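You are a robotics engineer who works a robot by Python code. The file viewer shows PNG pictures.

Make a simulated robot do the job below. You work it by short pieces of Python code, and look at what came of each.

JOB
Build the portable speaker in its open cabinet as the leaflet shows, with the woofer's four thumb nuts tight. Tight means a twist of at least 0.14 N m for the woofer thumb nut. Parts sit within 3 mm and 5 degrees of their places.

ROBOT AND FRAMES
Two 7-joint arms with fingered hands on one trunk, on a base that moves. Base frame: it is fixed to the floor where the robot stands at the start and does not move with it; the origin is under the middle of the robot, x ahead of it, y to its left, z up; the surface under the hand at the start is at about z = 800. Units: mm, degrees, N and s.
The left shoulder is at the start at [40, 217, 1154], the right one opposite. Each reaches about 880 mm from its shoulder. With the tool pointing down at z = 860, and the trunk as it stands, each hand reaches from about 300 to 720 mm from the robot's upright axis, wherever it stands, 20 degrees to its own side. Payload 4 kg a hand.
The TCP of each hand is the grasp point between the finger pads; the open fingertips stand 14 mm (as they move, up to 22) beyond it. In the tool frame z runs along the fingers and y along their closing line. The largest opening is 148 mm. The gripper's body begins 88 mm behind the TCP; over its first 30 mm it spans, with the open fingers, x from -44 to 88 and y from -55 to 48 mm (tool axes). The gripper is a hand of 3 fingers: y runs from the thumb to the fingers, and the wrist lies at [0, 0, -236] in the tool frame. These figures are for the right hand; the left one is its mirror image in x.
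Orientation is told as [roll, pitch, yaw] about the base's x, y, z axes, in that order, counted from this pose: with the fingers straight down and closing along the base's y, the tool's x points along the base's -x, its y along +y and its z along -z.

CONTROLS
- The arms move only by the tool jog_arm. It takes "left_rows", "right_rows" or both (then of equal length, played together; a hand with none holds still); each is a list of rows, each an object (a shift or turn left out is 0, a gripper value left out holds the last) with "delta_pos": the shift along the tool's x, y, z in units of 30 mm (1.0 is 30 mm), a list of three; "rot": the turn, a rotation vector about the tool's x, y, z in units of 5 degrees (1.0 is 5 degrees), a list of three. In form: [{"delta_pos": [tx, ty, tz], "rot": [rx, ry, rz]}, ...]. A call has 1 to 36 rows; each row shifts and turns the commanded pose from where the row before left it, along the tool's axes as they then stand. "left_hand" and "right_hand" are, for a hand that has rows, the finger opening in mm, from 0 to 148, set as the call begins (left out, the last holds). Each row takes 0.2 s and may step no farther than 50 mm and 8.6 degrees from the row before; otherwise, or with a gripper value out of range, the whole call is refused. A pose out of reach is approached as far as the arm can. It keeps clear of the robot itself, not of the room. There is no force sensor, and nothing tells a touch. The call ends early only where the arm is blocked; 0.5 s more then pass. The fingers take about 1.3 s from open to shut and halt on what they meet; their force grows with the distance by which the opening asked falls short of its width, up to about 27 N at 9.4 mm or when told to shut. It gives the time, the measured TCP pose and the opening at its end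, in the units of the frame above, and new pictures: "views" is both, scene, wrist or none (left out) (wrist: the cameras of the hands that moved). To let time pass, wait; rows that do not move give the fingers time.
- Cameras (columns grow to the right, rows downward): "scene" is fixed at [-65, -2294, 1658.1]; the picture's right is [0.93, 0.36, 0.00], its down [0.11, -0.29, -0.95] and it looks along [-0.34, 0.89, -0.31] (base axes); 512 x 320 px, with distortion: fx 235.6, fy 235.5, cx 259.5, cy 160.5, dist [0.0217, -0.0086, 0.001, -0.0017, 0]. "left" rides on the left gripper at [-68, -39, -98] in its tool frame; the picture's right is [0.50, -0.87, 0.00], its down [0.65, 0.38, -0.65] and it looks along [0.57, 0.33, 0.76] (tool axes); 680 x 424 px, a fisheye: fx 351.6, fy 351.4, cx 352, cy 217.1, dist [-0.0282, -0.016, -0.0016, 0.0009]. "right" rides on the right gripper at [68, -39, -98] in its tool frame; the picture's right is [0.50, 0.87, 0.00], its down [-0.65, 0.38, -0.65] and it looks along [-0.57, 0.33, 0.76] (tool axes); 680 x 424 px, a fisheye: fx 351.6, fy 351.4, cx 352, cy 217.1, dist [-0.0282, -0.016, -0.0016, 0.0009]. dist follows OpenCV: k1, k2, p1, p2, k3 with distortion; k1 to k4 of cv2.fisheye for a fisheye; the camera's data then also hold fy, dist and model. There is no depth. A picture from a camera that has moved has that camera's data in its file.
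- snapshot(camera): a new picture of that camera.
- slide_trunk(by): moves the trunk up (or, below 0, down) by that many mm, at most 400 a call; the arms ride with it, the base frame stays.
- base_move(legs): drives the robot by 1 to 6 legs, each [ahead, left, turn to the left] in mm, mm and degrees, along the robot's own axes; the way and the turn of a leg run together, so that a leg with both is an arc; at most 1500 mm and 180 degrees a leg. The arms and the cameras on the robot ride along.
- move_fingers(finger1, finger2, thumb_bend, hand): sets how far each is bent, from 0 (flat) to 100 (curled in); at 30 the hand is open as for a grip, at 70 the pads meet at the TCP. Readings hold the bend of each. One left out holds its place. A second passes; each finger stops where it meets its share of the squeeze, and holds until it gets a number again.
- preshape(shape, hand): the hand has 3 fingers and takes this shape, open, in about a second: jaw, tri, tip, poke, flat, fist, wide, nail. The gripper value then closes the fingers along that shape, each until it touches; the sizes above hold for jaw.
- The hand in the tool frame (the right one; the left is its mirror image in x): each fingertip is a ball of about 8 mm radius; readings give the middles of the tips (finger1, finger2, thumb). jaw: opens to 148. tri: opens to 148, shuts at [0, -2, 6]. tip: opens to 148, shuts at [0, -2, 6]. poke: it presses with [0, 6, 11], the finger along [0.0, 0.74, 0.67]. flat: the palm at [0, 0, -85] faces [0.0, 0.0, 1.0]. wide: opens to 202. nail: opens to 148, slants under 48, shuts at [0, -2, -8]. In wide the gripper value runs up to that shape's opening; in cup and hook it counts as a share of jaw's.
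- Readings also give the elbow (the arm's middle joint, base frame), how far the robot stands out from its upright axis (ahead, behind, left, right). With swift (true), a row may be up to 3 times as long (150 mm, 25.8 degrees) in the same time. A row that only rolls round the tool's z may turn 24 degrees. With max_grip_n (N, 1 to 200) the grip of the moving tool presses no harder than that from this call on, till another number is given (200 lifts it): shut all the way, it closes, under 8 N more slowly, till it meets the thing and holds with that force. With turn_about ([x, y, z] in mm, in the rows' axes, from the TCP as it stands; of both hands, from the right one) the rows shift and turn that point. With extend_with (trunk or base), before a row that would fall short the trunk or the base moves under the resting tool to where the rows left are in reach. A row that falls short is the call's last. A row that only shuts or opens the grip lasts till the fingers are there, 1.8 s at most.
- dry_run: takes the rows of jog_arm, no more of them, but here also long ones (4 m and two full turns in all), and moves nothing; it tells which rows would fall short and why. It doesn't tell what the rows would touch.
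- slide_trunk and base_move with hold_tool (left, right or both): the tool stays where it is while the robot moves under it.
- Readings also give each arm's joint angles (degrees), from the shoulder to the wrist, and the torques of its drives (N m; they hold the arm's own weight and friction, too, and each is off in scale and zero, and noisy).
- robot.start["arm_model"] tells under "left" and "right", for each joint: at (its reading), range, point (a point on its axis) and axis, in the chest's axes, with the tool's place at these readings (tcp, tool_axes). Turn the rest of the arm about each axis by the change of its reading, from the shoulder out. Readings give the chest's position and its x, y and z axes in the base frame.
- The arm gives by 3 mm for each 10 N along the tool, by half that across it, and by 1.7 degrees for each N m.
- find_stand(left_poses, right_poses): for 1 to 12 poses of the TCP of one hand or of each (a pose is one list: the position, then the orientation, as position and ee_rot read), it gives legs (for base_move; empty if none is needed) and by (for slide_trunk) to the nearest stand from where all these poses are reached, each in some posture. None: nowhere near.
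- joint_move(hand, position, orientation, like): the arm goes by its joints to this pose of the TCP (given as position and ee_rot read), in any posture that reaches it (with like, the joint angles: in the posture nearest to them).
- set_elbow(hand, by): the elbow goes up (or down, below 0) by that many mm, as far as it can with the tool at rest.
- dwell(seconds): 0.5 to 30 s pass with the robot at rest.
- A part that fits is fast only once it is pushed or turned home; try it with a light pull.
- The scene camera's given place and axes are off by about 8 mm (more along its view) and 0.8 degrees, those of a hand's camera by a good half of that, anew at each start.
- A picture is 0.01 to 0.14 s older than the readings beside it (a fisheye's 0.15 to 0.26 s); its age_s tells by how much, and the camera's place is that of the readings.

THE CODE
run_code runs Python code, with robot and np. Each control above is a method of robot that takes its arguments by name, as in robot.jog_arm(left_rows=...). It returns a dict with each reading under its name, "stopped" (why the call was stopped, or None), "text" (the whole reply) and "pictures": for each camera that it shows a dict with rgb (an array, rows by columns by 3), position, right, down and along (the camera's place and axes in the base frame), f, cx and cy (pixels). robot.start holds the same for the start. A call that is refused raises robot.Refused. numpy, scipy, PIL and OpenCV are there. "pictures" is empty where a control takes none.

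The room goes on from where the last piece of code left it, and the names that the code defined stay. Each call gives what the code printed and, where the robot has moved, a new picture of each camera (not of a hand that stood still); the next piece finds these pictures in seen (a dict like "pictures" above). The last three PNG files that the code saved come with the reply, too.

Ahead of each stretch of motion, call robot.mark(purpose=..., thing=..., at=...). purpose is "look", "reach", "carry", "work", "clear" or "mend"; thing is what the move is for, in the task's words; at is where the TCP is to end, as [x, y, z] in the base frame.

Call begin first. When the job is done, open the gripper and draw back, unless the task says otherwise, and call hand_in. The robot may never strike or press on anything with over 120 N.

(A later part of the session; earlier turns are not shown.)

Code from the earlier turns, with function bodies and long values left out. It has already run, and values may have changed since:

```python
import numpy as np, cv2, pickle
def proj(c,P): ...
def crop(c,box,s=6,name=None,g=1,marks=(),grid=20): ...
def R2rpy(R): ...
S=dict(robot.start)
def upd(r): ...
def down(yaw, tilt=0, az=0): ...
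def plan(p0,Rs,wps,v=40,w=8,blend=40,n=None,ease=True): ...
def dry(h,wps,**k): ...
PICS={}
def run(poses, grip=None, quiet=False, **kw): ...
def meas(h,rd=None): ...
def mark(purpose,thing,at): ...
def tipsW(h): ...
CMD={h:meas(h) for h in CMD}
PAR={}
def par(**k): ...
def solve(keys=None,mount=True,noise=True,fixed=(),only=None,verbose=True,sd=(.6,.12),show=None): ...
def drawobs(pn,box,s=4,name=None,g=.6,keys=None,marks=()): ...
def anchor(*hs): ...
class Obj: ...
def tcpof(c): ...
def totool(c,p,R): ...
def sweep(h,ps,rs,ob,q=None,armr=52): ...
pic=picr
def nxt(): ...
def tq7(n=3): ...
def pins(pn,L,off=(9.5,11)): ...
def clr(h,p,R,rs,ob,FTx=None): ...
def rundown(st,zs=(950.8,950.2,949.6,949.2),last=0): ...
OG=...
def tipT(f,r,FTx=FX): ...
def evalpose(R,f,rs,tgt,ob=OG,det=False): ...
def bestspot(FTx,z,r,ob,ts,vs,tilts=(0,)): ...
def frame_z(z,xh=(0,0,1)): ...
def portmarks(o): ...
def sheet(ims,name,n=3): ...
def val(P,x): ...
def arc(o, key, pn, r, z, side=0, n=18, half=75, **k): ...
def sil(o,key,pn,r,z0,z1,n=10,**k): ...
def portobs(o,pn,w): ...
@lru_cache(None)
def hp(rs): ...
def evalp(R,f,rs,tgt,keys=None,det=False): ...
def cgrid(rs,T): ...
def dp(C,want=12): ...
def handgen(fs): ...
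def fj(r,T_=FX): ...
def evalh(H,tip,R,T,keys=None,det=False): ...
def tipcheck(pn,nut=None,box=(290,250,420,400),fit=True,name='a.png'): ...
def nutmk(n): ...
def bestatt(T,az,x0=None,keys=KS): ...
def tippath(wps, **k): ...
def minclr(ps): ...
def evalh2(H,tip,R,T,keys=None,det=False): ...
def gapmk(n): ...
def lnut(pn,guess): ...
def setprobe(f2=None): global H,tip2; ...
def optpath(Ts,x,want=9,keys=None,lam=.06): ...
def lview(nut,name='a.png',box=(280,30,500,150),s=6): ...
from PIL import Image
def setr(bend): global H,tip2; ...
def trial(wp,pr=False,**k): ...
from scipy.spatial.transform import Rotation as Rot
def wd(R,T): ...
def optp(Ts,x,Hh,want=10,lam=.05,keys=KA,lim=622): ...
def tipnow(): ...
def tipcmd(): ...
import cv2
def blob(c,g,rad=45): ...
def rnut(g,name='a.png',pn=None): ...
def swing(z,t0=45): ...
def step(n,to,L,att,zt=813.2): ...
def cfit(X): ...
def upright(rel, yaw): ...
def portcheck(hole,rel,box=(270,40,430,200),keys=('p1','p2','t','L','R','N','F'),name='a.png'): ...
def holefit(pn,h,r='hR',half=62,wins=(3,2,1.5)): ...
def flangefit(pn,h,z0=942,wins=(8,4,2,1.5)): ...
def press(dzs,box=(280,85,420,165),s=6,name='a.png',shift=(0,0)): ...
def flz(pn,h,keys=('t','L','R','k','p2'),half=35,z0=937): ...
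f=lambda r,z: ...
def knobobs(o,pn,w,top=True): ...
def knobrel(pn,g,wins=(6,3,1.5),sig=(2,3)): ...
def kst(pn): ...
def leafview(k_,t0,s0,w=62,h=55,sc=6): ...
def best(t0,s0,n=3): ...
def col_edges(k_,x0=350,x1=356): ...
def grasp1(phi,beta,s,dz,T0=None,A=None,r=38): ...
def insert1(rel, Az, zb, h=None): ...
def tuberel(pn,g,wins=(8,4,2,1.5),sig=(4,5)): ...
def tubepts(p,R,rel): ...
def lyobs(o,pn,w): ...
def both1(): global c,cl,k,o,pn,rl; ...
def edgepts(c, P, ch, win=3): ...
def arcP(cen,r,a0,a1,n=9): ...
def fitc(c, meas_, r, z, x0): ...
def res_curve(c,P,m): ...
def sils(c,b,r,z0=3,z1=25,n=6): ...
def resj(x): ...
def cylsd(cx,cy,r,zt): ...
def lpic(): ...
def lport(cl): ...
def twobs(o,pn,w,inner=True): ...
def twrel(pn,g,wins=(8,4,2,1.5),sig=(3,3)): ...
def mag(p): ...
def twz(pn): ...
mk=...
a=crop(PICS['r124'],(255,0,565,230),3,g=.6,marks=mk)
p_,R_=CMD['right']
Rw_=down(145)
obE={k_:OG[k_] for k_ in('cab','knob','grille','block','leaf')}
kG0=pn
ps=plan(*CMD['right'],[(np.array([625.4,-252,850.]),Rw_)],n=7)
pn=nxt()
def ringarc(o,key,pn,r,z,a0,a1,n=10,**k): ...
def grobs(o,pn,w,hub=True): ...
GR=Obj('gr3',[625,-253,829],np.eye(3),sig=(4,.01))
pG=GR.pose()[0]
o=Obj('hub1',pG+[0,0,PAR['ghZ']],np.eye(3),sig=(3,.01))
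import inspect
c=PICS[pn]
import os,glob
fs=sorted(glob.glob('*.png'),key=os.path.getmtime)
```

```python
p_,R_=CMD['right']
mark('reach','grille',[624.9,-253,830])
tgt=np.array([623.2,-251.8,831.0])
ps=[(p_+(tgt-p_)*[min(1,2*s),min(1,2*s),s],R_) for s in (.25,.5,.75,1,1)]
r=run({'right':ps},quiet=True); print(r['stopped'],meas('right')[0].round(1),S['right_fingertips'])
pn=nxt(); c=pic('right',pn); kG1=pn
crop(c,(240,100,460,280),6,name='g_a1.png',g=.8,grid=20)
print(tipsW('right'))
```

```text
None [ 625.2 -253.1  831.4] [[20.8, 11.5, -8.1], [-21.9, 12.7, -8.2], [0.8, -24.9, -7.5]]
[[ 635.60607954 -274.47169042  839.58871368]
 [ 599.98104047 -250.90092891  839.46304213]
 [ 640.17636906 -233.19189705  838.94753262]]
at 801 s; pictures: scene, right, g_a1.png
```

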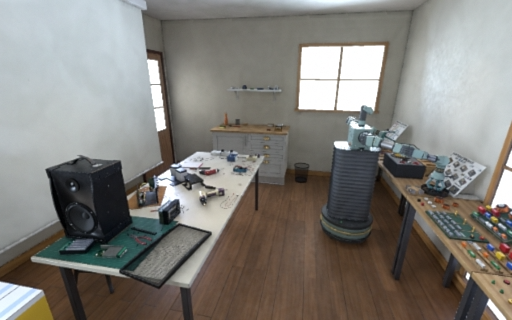

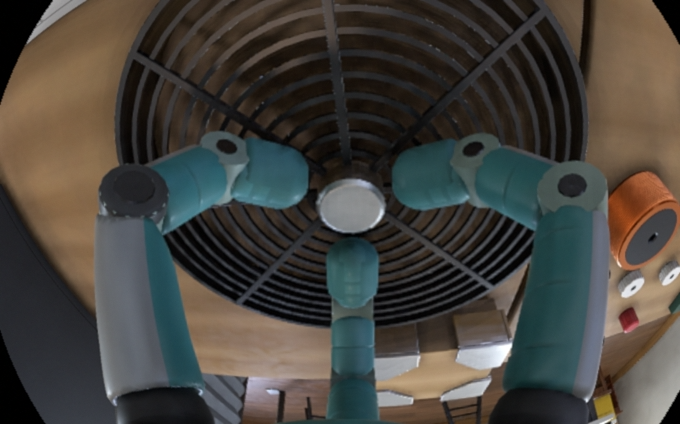

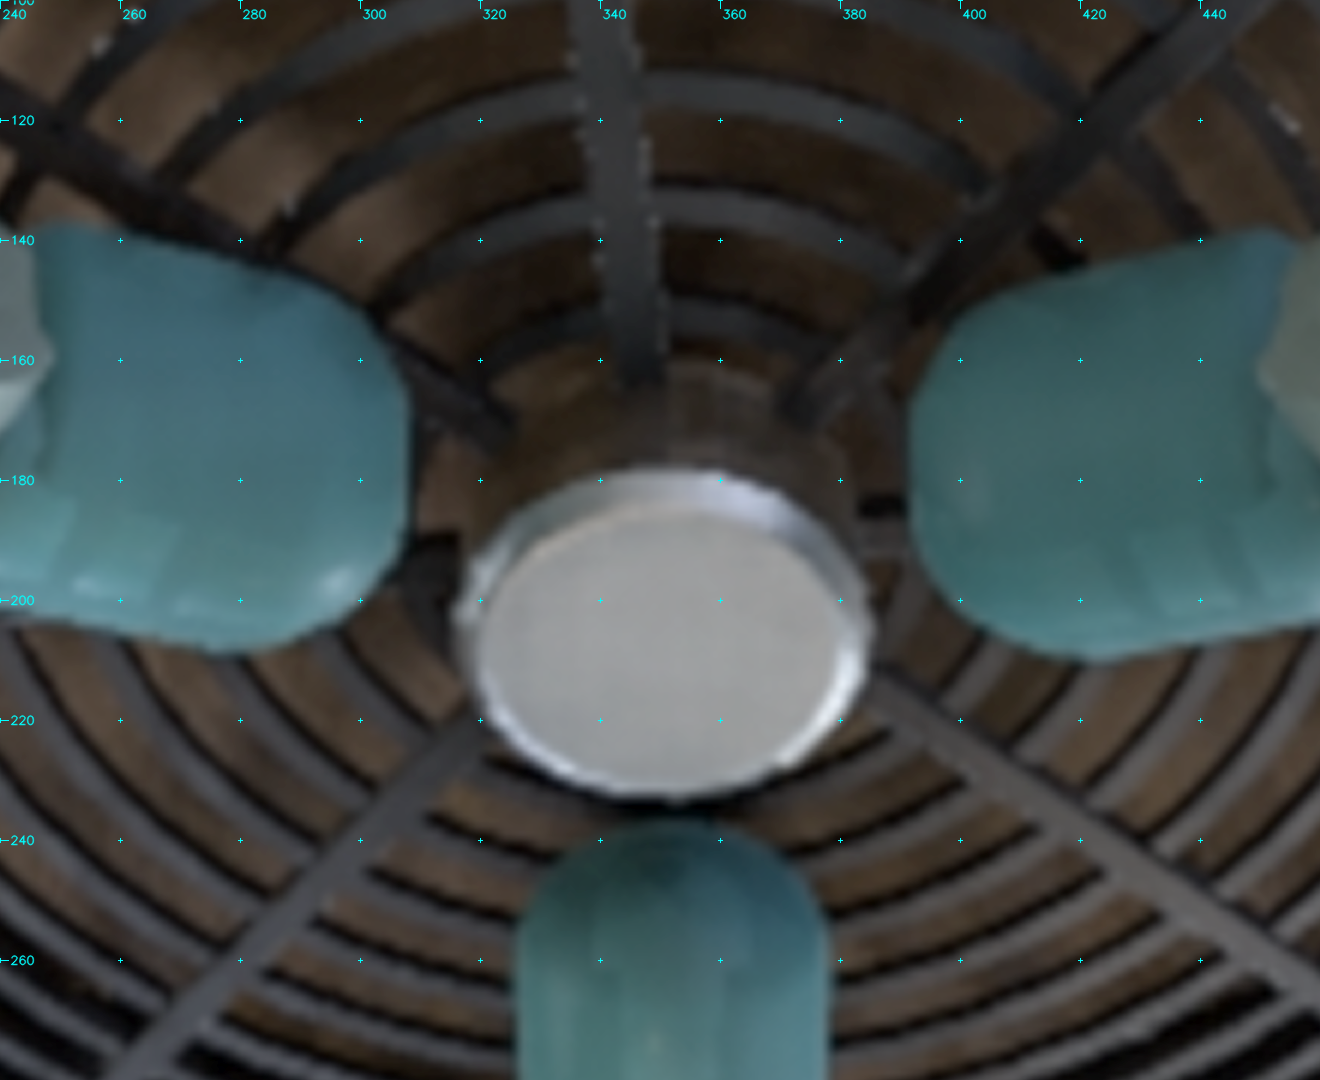

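```python
p_,R_=CMD['right']
t2=p_+[0,0,-2.4]
r=run({'right':[(t2,R_),(t2,R_)]},quiet=True); print(meas('right')[0].round(1))
r=run({'right':[(t2,R_)]},{'right':0},quiet=True,max_grip_n=18); print(r['stopped'],meas('right')[0].round(1),S['right_fingertips'],S['right_opening'] if 'right_opening' in S else [k for k in S if 'right' in k])
pn=nxt(); c=pic('right',pn); kG2=pn
crop(c,(240,100,460,280),6,name='g_a2.png',g=.8,grid=20)
```

```text
[ 624.6 -252.2  829.4]
None [ 624.9 -252.2  829.6] [[16.1, 9.0, -8.5], [-16.1, 9.3, -8.1], [0.2, -19.3, -7.2]] ['right_position', 'right_ee_rot', 'right_grip_width', 'right_shape', 'right_bend', 'right_fingertips', 'right_joint angles', 'right_joint torques', 'right_elbow', "right joints allow a turn about the tool's z of", 'stopped in row 3 (right hand)']
at 803 s; pictures: scene, right, g_a2.png
```

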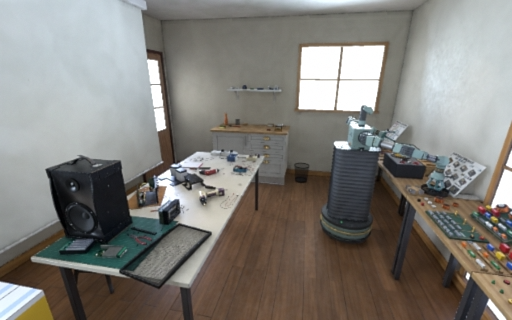

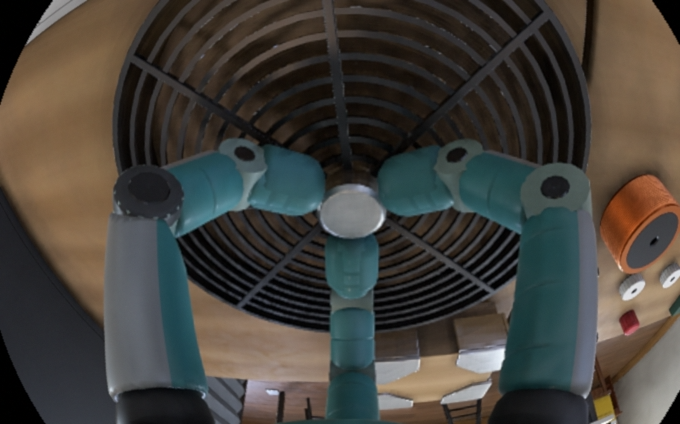

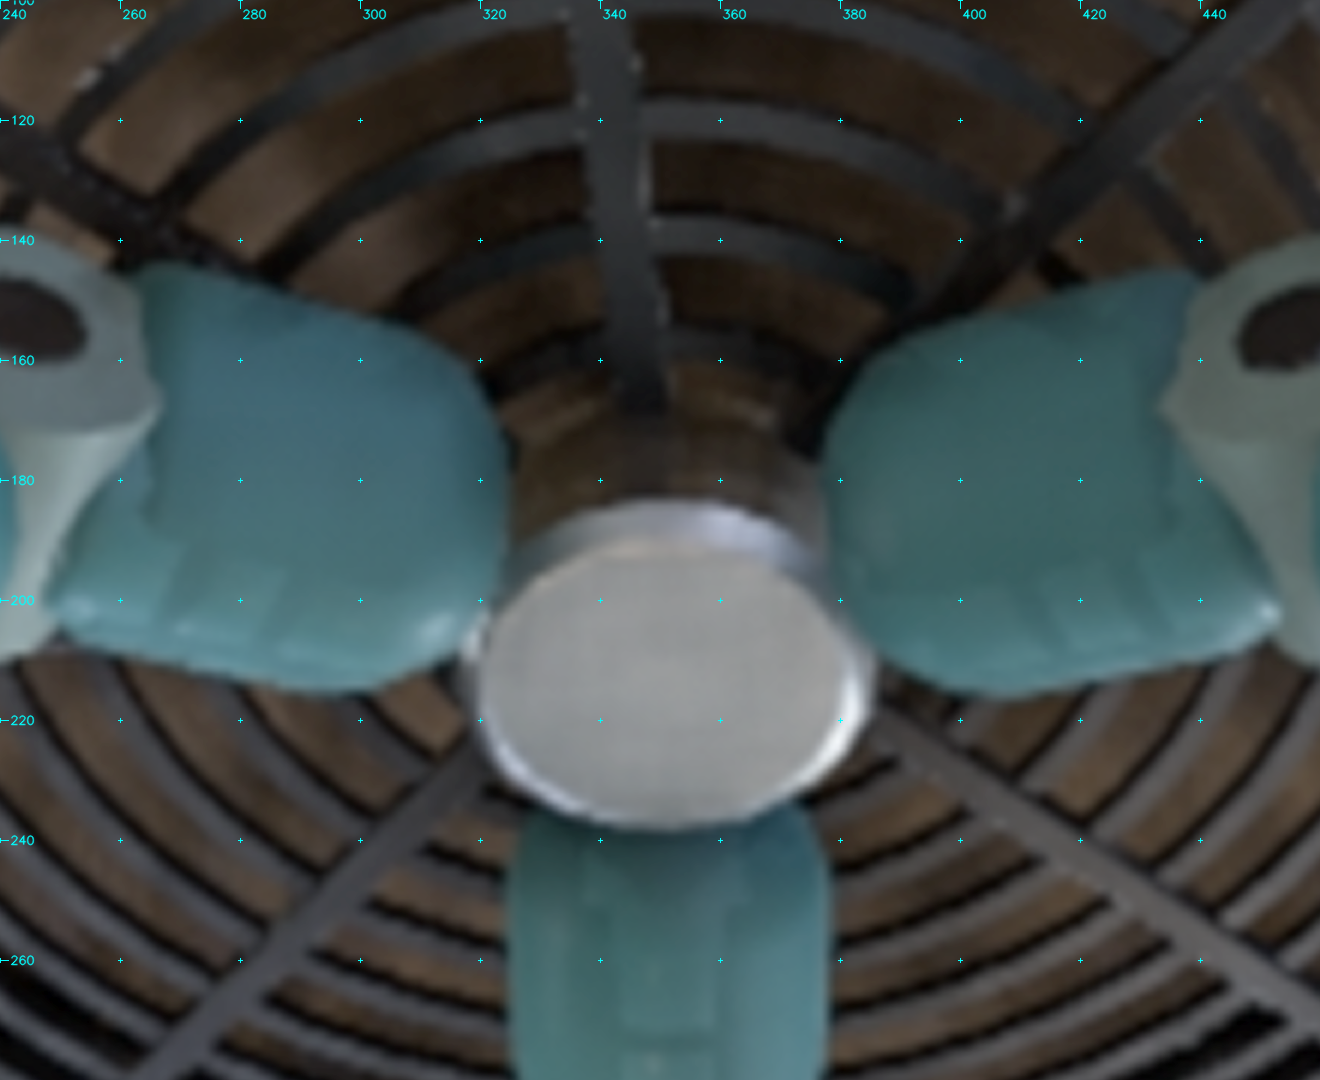

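```python
mark('carry','grille',[530.4,274.8,962])
p_,R_=CMD['right']
ps=[(p_+[0,0,dz],R_) for dz in (5,12,20,28,36,42)]
r=run({'right':ps},quiet=True); print(r['stopped'],meas('right')[0].round(1),S['right_fingertips'],S['right_grip_width'])
pn=nxt(); c=pic('right',pn); kG3=pn
crop(c,(0,0,680,424),2,name='g_a3.png',g=.8,grid=50)
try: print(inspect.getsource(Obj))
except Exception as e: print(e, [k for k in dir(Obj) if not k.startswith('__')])
print({k:round(float(v),2) for k,v in PAR.items() if k.startswith('g')})
```

```text
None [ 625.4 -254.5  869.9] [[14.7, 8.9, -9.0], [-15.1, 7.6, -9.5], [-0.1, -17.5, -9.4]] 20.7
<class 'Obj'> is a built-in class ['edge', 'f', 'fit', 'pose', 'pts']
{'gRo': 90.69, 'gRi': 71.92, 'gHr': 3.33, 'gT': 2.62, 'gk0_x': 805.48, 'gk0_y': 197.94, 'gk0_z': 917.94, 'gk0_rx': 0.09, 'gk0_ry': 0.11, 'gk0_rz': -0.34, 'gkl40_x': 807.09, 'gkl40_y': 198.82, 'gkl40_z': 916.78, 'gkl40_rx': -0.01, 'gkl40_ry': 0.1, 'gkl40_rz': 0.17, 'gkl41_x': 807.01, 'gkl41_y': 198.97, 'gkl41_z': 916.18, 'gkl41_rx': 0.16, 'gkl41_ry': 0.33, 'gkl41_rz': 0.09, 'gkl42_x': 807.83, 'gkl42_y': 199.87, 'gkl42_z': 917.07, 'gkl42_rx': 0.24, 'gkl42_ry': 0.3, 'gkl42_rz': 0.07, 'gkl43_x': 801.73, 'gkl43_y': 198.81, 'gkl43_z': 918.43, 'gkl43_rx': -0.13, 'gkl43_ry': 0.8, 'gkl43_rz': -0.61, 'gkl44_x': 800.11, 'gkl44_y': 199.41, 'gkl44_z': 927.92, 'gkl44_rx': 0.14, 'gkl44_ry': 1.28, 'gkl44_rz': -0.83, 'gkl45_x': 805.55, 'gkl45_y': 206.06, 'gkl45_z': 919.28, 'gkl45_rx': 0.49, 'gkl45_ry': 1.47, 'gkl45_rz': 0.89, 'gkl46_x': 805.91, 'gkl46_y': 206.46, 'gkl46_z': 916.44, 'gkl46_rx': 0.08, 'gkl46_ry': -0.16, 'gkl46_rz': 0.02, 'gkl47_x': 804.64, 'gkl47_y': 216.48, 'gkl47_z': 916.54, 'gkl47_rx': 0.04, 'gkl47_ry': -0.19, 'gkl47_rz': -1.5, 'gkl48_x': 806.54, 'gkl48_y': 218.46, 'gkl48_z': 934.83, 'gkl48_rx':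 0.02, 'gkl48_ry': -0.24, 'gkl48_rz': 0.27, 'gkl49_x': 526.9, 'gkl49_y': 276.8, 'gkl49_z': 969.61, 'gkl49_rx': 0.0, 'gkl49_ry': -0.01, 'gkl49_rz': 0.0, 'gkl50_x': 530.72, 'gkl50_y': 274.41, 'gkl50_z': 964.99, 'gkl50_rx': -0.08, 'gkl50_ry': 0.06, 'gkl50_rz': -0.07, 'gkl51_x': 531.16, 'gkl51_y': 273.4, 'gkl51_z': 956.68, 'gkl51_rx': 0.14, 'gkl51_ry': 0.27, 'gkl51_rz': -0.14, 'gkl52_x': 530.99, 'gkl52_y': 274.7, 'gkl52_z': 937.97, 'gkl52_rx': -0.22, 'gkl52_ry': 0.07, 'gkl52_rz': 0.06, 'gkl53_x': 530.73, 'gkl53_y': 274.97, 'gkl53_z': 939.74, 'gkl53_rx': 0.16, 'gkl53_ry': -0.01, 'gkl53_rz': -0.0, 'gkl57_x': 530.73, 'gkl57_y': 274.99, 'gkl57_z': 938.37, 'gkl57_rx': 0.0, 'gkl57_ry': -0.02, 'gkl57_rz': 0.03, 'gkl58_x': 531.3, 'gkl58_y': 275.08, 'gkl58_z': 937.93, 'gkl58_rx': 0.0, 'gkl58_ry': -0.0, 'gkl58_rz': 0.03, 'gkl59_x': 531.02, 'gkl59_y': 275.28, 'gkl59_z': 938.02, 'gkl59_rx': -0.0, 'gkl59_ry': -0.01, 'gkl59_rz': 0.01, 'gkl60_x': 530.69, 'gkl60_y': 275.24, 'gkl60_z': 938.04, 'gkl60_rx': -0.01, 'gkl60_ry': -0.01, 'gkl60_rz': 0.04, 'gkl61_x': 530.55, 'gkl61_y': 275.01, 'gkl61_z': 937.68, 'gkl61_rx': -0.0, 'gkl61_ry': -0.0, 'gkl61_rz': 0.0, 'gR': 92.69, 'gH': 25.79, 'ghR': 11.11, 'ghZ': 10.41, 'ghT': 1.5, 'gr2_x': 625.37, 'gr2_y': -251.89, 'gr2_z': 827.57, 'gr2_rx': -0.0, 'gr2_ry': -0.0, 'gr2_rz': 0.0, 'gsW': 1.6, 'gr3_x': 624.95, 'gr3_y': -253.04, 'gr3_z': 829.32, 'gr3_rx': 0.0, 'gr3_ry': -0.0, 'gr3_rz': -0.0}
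at 805 s; pictures: scene, right, g_a3.png
```

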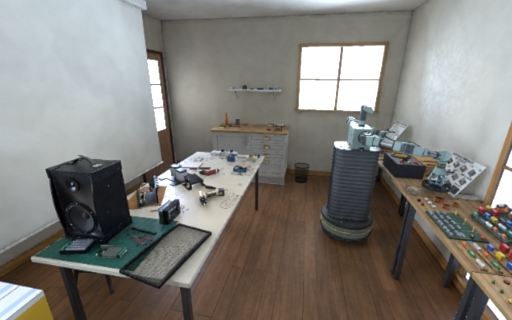

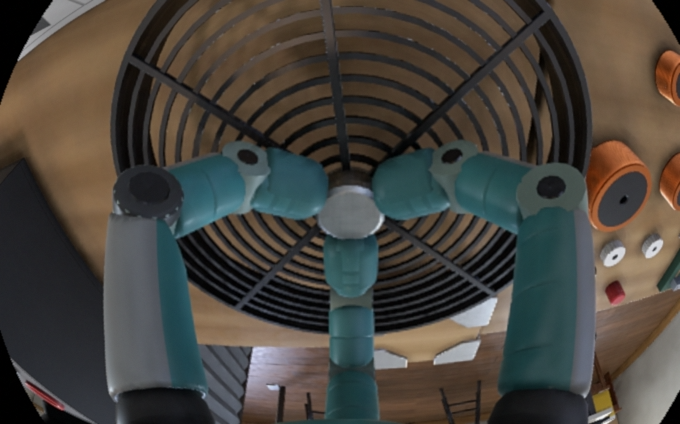

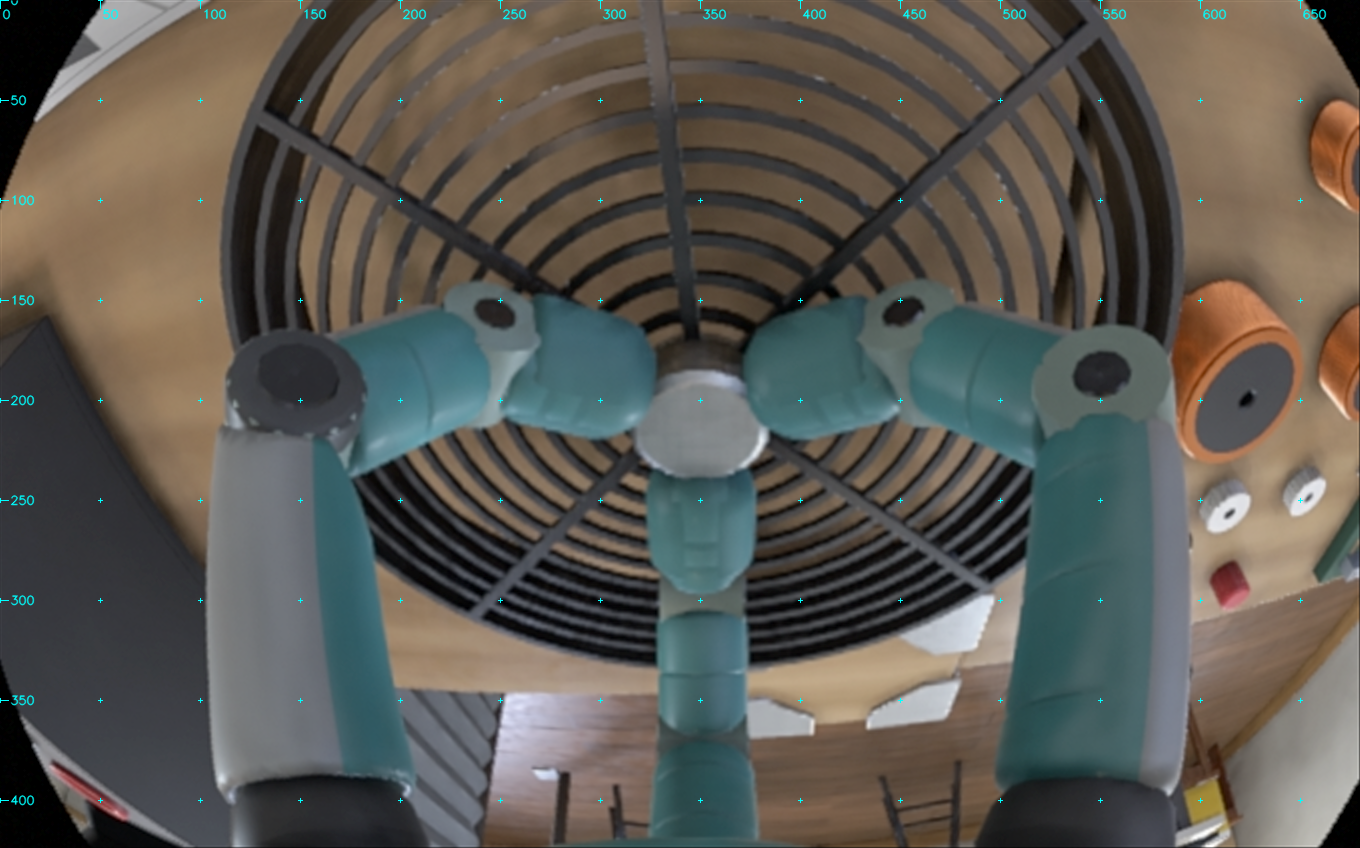

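```python
pt,Rt=meas('right')
o=Obj('gr4',pt+[0,0,0],np.eye(3),sig=(10,10))
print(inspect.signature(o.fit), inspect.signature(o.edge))
for w in (5,3,1.5):
    grobs(o,pn,w)
    solve(keys=lambda k:k[1]==pn and k[0].startswith('gr4'),mount=False,noise=False,only=lambda n:n.startswith('gr4'),verbose=w==1.5)
p,R=o.pose(); print(p.round(2),R2rpy(R) if False else Rot.from_matrix(R).as_rotvec(degrees=True).round(2),(p-pt).round(2))
drawobs(pn,(0,0,680,424),2.2,'g_a4.png',keys=lambda k:k[0].startswith('gr4'))
```

```text
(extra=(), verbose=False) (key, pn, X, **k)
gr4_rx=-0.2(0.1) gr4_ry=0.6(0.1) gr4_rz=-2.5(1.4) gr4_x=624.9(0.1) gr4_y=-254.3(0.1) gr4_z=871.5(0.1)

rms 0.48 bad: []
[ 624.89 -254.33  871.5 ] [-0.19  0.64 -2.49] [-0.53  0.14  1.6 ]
at 805 s; pictures: g_a4.png
```

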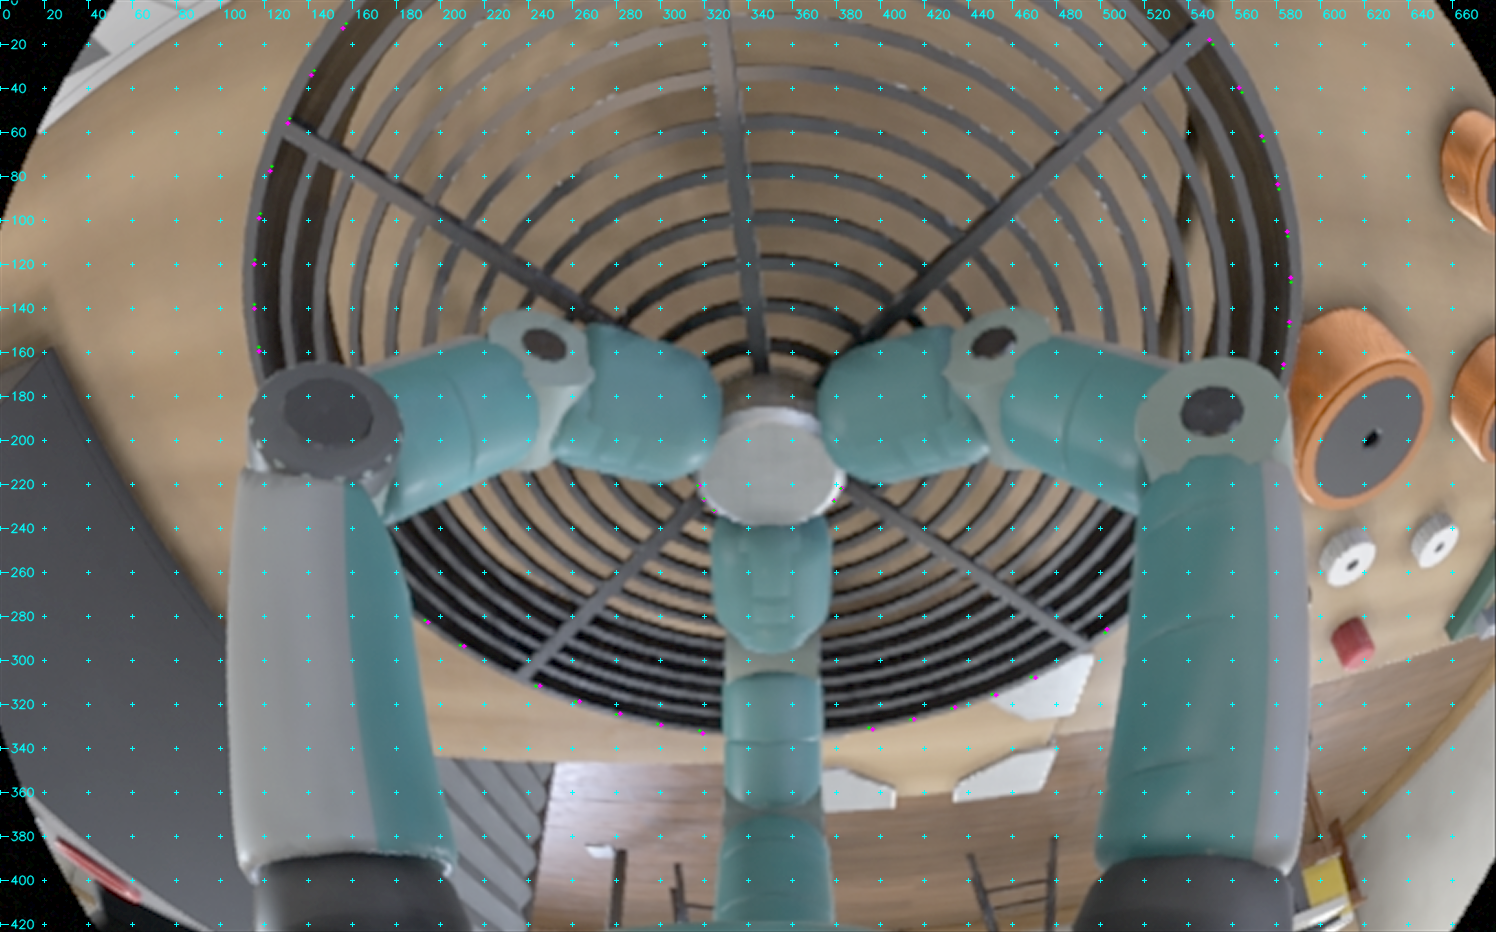

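```python
relG=totool(pt,Rt,p,R) if False else (Rt.T@(p-pt), Rt.T@R)
# level attitude for the grille
Rl=Rot.from_rotvec(-np.radians([-0.19,0.64,0])).as_matrix()@Rt
print(Rot.from_matrix(Rl@down(145).T).as_rotvec(degrees=True).round(2), Rot.from_matrix(Rt@down(145).T).as_rotvec(degrees=True).round(2))
print(list(OG.keys()))
anchor('right')
pH=np.array([530.9,274.7,992.])
wps=[(np.array([610,-235,965.]),Rt),(np.array([575,-110,1012.]),Rl),(np.array([535,200,1010.]),Rl),(pH,Rl)]
ps=plan(CMD['right'][0],CMD['right'][1],wps,v=30,blend=60)
print(len(ps))
ob={k:OG[k] for k in ('cab','woof','knob','leaf','rtop','rside','block','wall')}
Q=sweep('right',ps,20,ob)
# ring clearance
a=np.linspace(0,2*np.pi,36,endpoint=False)
for k,f in ob.items():
    print(k,[round(float(f(pp+np.stack([95.3*np.cos(a),95.3*np.sin(a),np.full(36,-24.5)],1)).min())) for pp,_ in ps[::2]])
print(Q[::4].round(0))
```

```text
[ 0.08 -0.8  -0.1 ] [-0.11 -0.16 -0.1 ]
['cab', 'woof', 'shaft', 'rtop', 'rside', 'st1', 'st2', 'leaf', 'table', 'wall', 'p1', 'p1f', 'knob', 'grille', 'tweeter', 'block', 'port2']
23
Traceback (most recent call last):
  File "code397", line 13, in <module>
    Q=sweep('right',ps,20,ob)
  File "code138", line 15, in sweep
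    for d,n_,lb in clear(h,p,R,rs,ob,pr=False):
                   ~~~~~^^^^^^^^^^^^^^^^^^^^^^
  File "code58", line 6, in clear
    P,Rr,Lb=_hp(h,rs,FT); X=np.array(p)+P@R.T; out=[]
            ~~~^^^^^^^^^
TypeError: 'int' object is not iterable
at 805 s; pictures: none, as the robot has not moved
```

```python
Q=sweep('right',ps,(18,18,18),ob)
for k,f in ob.items():
    print(k,[round(float(f(pp+np.stack([95.3*np.cos(a),95.3*np.sin(a),np.full(36,-24.5)],1)).min())) for pp,_ in ps[::2]])
print(Q[::4].round(0)); print(np.array([pp for pp,_ in ps]).round(0)[::2])
print(dry('right',wps,v=30,blend=60))
```

```text
right ikerr 0 [(16.5, 'woof', 'f20'), (40.5, 'knob', 'f20'), (42.6, 'cab', 'f20'), (84.6, 'leaf', 'cam'), (88.3, 'block', 'f21')] q end [ 101.7    5.9  -91.7   91.7 -113.8  108.3   -4.4]
Traceback (most recent call last):
  File "code398", line 4, in <module>
    print(k,[round(float(f(pp+np.stack([95.3*np.cos(a),95.3*np.sin(a),np.full(36,-24.5)],1)).min())) for pp,_ in ps[::2]])
                              ~~~~~~~~^^^^^^^^^^^^^^^^^^^^^^^^^^^^^^^^^^^^^^^^^^^^^^^^^^^^^
ValueError: all input arrays must have the same shape
at 805 s; pictures: none, as the robot has not moved
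```

```python
a=np.linspace(0,2*np.pi,36,endpoint=False)
RB=np.stack([95.3*np.cos(a),95.3*np.sin(a),np.full(36,-24.5)],1)
for k,f in ob.items():
    print(k,[round(float(f(pp+RB).min())) for pp,_ in ps[::2]])
print(Q[::4].round(0)); print(np.array([pp for pp,_ in ps]).round(0)[::2])
print(dry('right',wps,v=30,blend=60))
```

```text
cab [167, 157, 128, 83, 52, 52, 52, 51, 51, 49, 40, 33]
woof [356, 337, 306, 253, 198, 141, 84, 33, 25, 23, 14, 7]
knob [220, 208, 177, 124, 72, 32, 37, 65, 34, 34, 74, 103]
leaf [30, 61, 91, 116, 134, 145, 151, 157, 166, 188, 209, 224]
rtop [272, 262, 240, 205, 172, 140, 116, 106, 108, 111, 108, 104]
rside [270, 262, 241, 207, 174, 144, 121, 111, 113, 127, 145, 159]
block [24, 64, 104, 130, 154, 182, 219, 264, 313, 369, 415, 442]
wall [201, 209, 220, 235, 248, 258, 265, 273, 280, 288, 292, 294]
[[  95.   55. -107.   67. -111.   95.  -73.]
 [ 107.   56. -109.   79. -114.  106.  -68.]
 [ 111.   53. -104.   96. -114.  110.  -50.]
 [ 108.   42.  -98.  104. -112.  110.  -30.]
 [ 105.   28.  -94.  103. -112.  110.  -15.]
 [ 103.   11.  -92.   95. -113.  109.   -6.]]
[[ 624. -252.  880.]
 [ 616. -242.  928.]
 [ 604. -213.  968.]
 [ 589. -161.  993.]
 [ 576. -106. 1007.]
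 [ 567.  -49. 1012.]
 [ 560.   10. 1011.]
 [ 552.   68. 1011.]
 [ 544.  127. 1010.]
 [ 537.  191. 1008.]
 [ 533.  243. 1000.]
 [ 531.  275.  992.]]
23 rows: every row is in reach
right fingertips at the last pose, as now bent (base frame): [[488.0, 347.0, 1003.0], [461.0, 360.0, 1003.0], [486.0, 377.0, 1003.0]]
{'stopped': None, 'text': 'every row is in reach\nright fingertips at the last pose, as now bent (base frame): [[488.0, 347.0, 1003.0], [461.0, 360.0, 1003.0], [486.0, 377.0, 1003.0]]', 'every row is in reach': '', 'right fingertips at the last pose, as now bent (base frame)': [[488.0, 347.0, 1003.0], [461.0, 360.0, 1003.0], [486.0, 377.0, 1003.0]], 'pictures': {}}
at 805 s; pictures: scene
```

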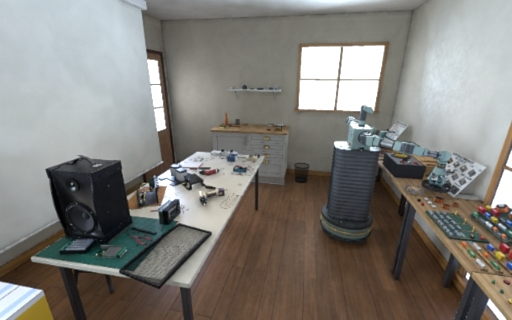

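```python
pH=np.array([530.9,274.7,993.])
wps=[(np.array([610,-235,965.]),Rt),(np.array([575,-110,1012.]),Rl),(np.array([535,215,1011.]),Rl),(pH,Rl)]
ps=plan(CMD['right'][0],CMD['right'][1],wps,v=30,blend=60)
r=run({'right':ps},quiet=True); print(r['stopped'],meas('right')[0].round(1),S['right_fingertips'],S['right_grip_width'])
pn=nxt(); c=pic('right',pn); kG4=pn
ln,cl=lpic()
crop(c,(0,0,680,424),2,name='g_a5.png',g=.7,grid=50)
crop(cl,(0,0,680,424),2,name='g_a6.png',g=.7,grid=50); print(pn,ln)
```

```text
None [531.2 277.8 995.3] [[14.7, 8.9, -9.0], [-15.1, 7.6, -9.5], [-0.1, -17.5, -9.4]] 20.6
r224 l84
at 810 s; pictures: scene, right, g_a5.png, g_a6.png
```

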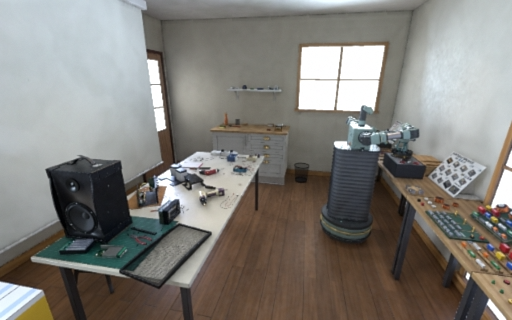

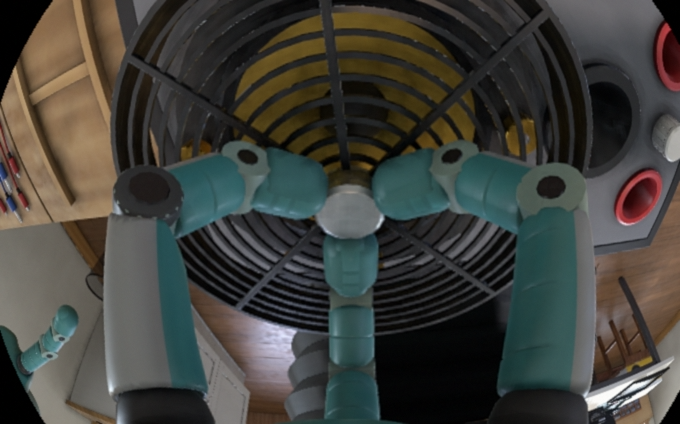

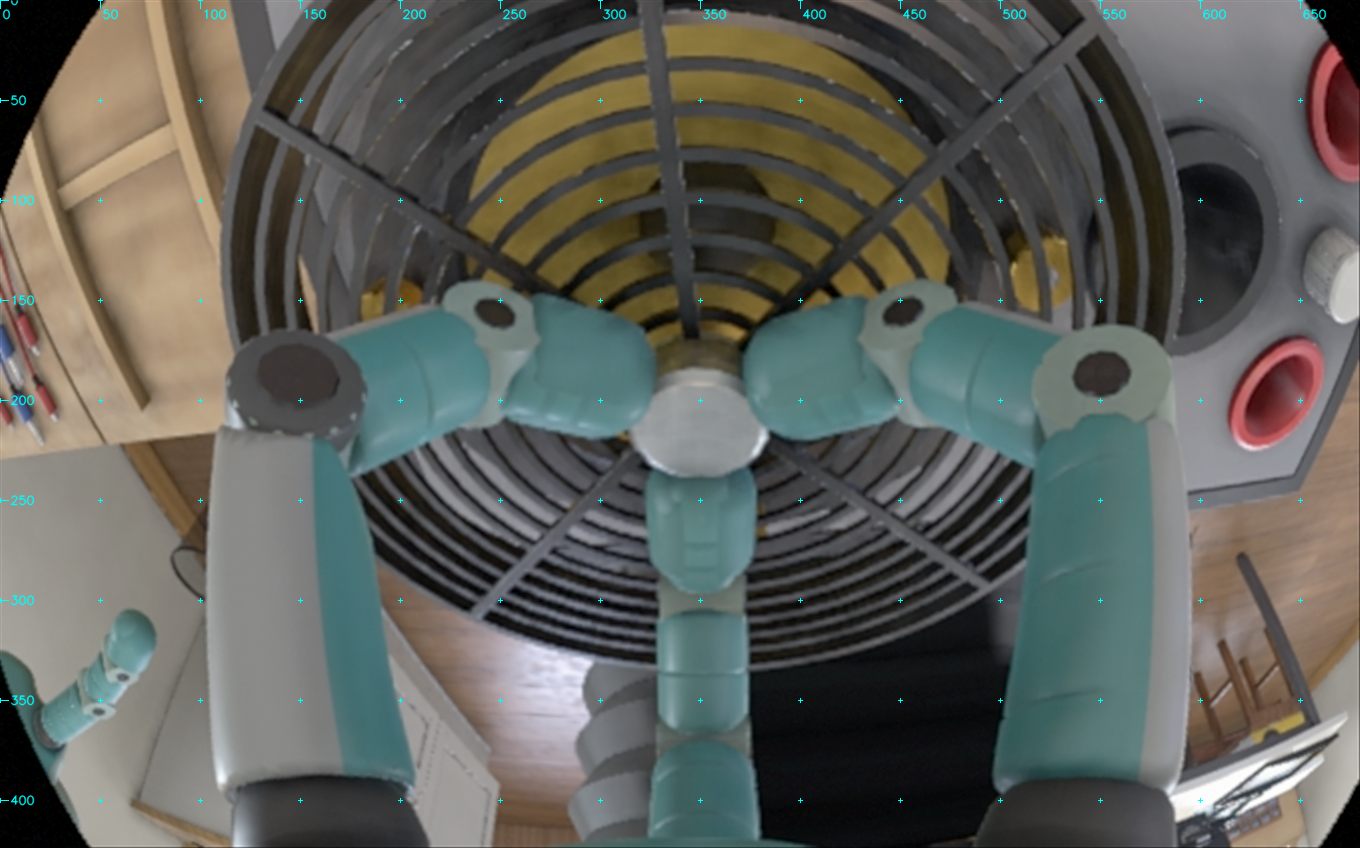

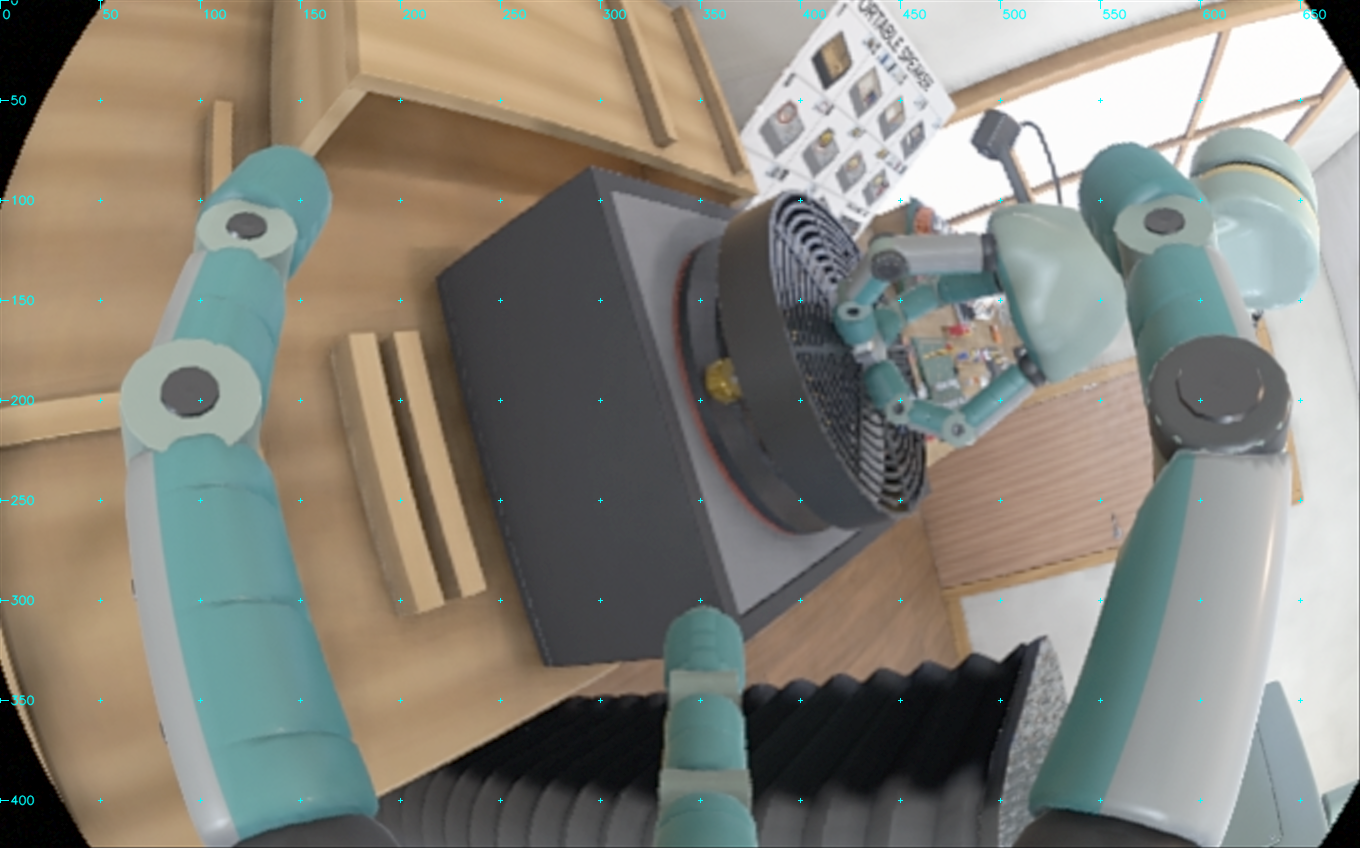

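```python
pt,Rt=meas('right')
pg=pt+Rt@relG[0]; Rg=Rt@relG[1]
print('pred',pg.round(2),Rot.from_matrix(Rg).as_rotvec(degrees=True).round(2))
def circ3(p,R,r,z,n=72):
    a=np.linspace(0,2*np.pi,n,endpoint=False); return p+np.stack([r*np.cos(a),r*np.sin(a),np.full(n,z)],1)@R.T
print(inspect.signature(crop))
wcn=np.array([530.4,274.8,0])
mk=list(circ3(pg,Rg,95.3,0))+list(circ3(pg,Rg,95.3,-25.8))+list(circ3(wcn,np.eye(3),91.8,944.5))+list(circ3(wcn,np.eye(3),91.8,938))
def over(c,box,s,P,name=None,g=.6,cols=None):
    im=crop(c,box,s,g=g,grid=20).copy()
    for j,PP in enumerate(P):
        uv=np.array(proj(c,np.array(PP))).reshape(-1,2)
        col=[(255,0,255),(0,255,0),(255,255,0),(0,160,255),(255,80,0),(255,255,255)][j%6] if cols is None else cols[j]
        for u,v in uv:
            cv2.circle(im,(int(round((u-box[0]+.5)*s-.5)),int(round((v-box[1]+.5)*s-.5))),1,col,-1)
    if name: Image.fromarray(im).save(name)
    return im
over(cl,(320,80,480,280),6,[circ3(pg,Rg,95.3,0),circ3(pg,Rg,95.3,-25.8),circ3(wcn,np.eye(3),91.8,944.5),circ3(wcn,np.eye(3),91.8,938)],'g_a7.png')
over(c,(0,0,680,340),2.4,[circ3(pg,Rg,92.7,0),circ3(pg,Rg,92.7,-25.8),circ3(wcn,np.eye(3),91.8,944.5),circ3(np.array([529.9,134,0]),np.eye(3),37.4,941),np.vstack([circ3(np.array([587.9,64.7,0]),np.eye(3),26,939.5,36),circ3(np.array([471.4,65.1,0]),np.eye(3),26,939.5,36),circ3(np.array([529,63,0]),np.eye(3),14,955.8,24)])],'g_a8.png')
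```

```text
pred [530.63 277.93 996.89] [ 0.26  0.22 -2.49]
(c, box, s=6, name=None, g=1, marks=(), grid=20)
at 810 s; pictures: g_a7.png, g_a8.png
```

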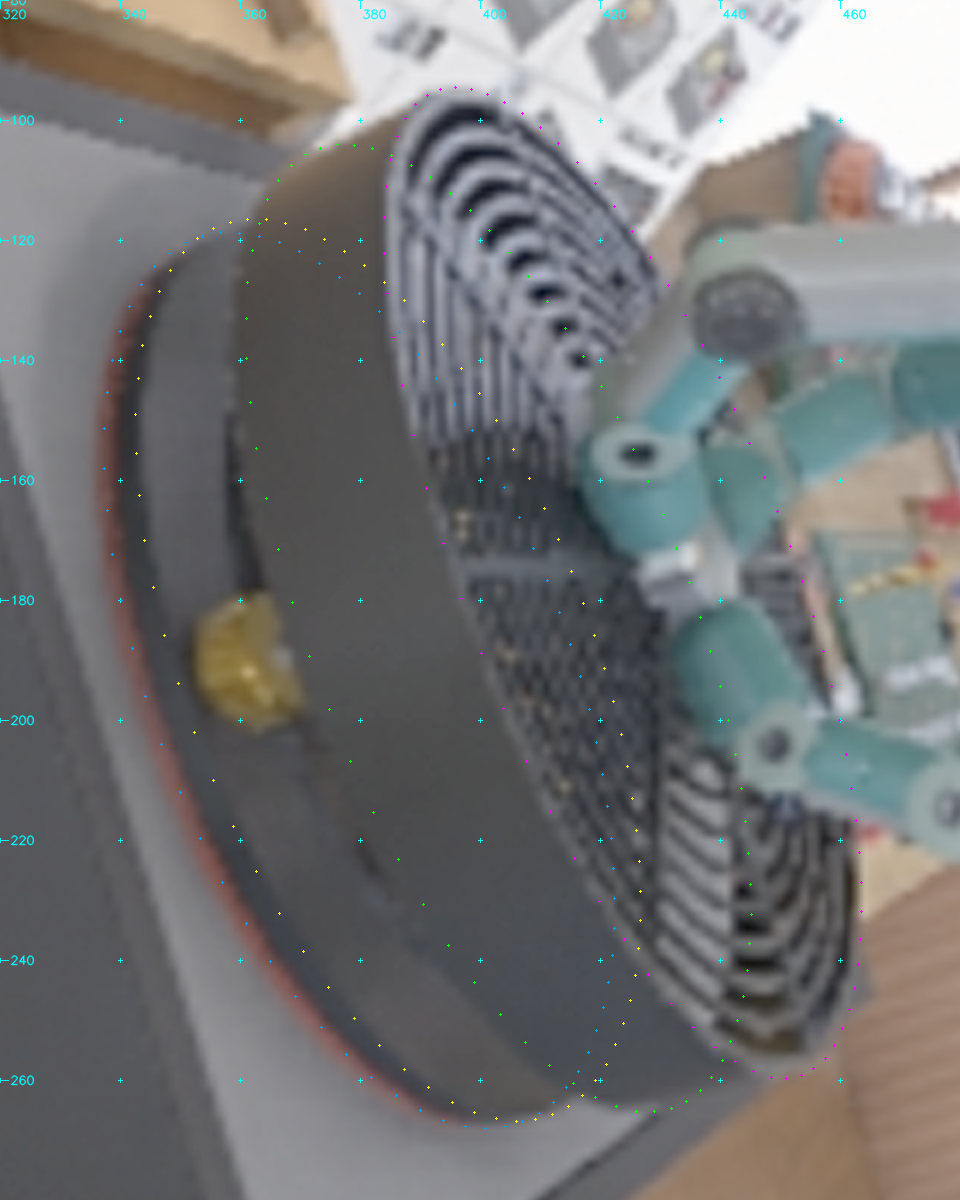

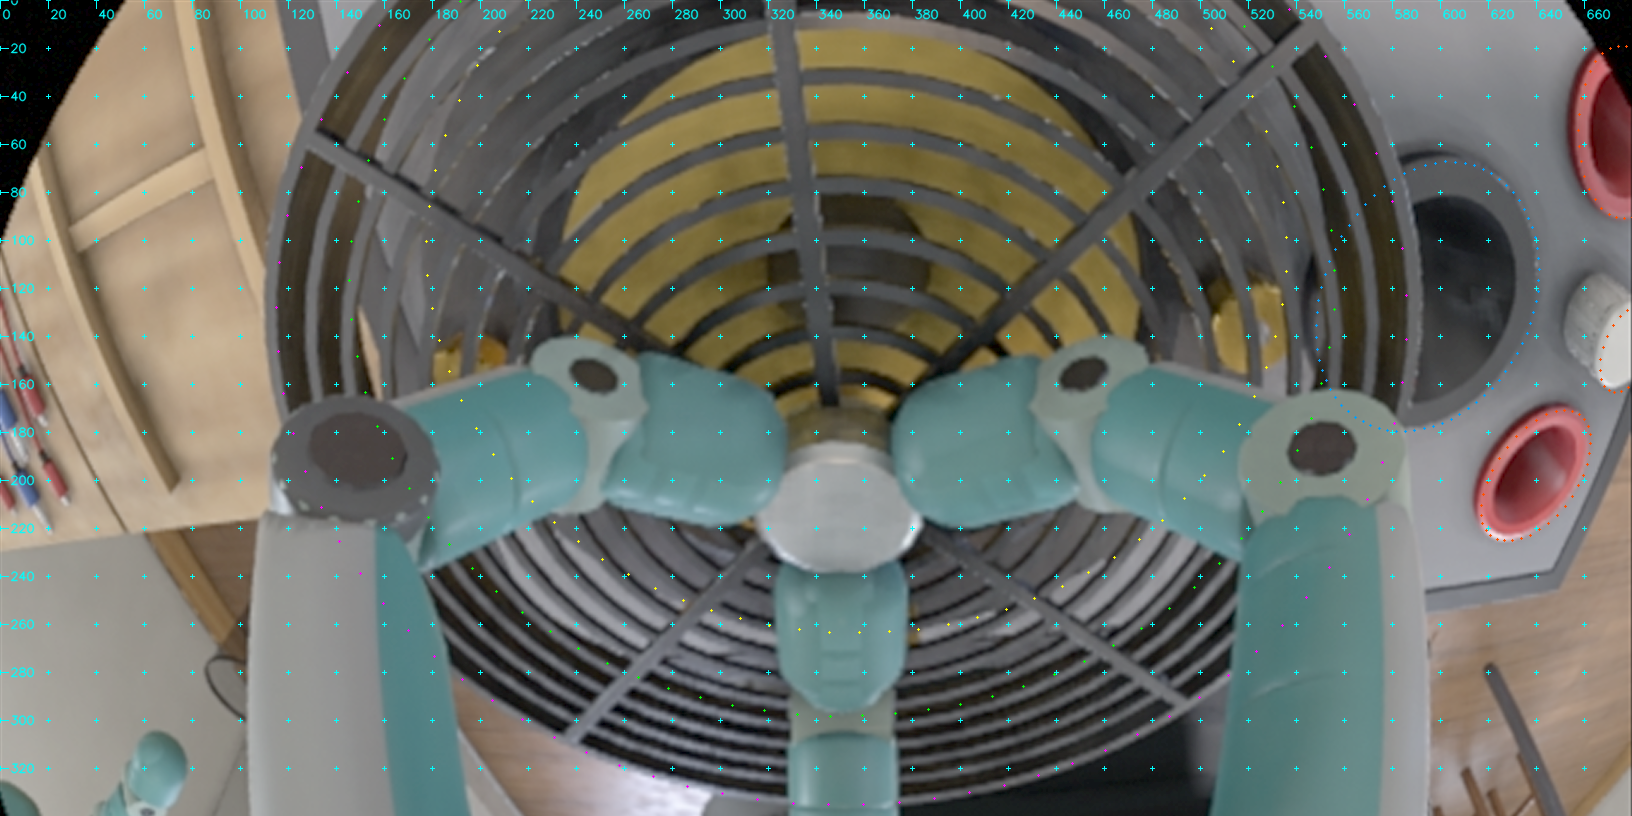

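```python
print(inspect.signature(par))
par(gRout=(94.8,2),gH2=(27.5,3),flR=(91.8,1),flx=(530.4,1),fly=(274.8,1)) if False else None
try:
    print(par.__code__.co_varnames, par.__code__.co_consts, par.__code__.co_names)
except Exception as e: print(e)
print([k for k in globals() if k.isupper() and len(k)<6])
```

```text
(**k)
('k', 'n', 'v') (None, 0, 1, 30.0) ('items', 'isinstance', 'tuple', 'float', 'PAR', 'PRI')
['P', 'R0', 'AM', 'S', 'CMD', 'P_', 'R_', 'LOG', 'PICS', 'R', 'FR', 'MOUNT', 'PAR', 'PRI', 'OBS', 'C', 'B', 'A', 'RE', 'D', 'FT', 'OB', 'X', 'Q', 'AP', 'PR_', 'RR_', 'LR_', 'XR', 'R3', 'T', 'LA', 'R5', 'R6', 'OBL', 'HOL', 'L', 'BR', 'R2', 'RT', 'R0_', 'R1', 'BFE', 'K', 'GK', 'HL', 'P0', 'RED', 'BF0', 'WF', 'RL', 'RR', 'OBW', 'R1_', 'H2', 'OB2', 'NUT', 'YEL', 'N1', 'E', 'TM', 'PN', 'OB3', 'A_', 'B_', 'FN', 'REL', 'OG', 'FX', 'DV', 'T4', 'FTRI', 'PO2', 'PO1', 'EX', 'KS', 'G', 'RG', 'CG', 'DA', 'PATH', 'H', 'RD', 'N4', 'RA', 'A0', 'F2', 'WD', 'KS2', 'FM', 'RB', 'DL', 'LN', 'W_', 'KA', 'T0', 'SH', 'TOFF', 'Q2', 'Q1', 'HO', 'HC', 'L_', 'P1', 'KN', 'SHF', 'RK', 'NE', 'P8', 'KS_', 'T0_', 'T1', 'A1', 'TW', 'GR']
at 810 s; pictures: none, as the robot has not moved
```

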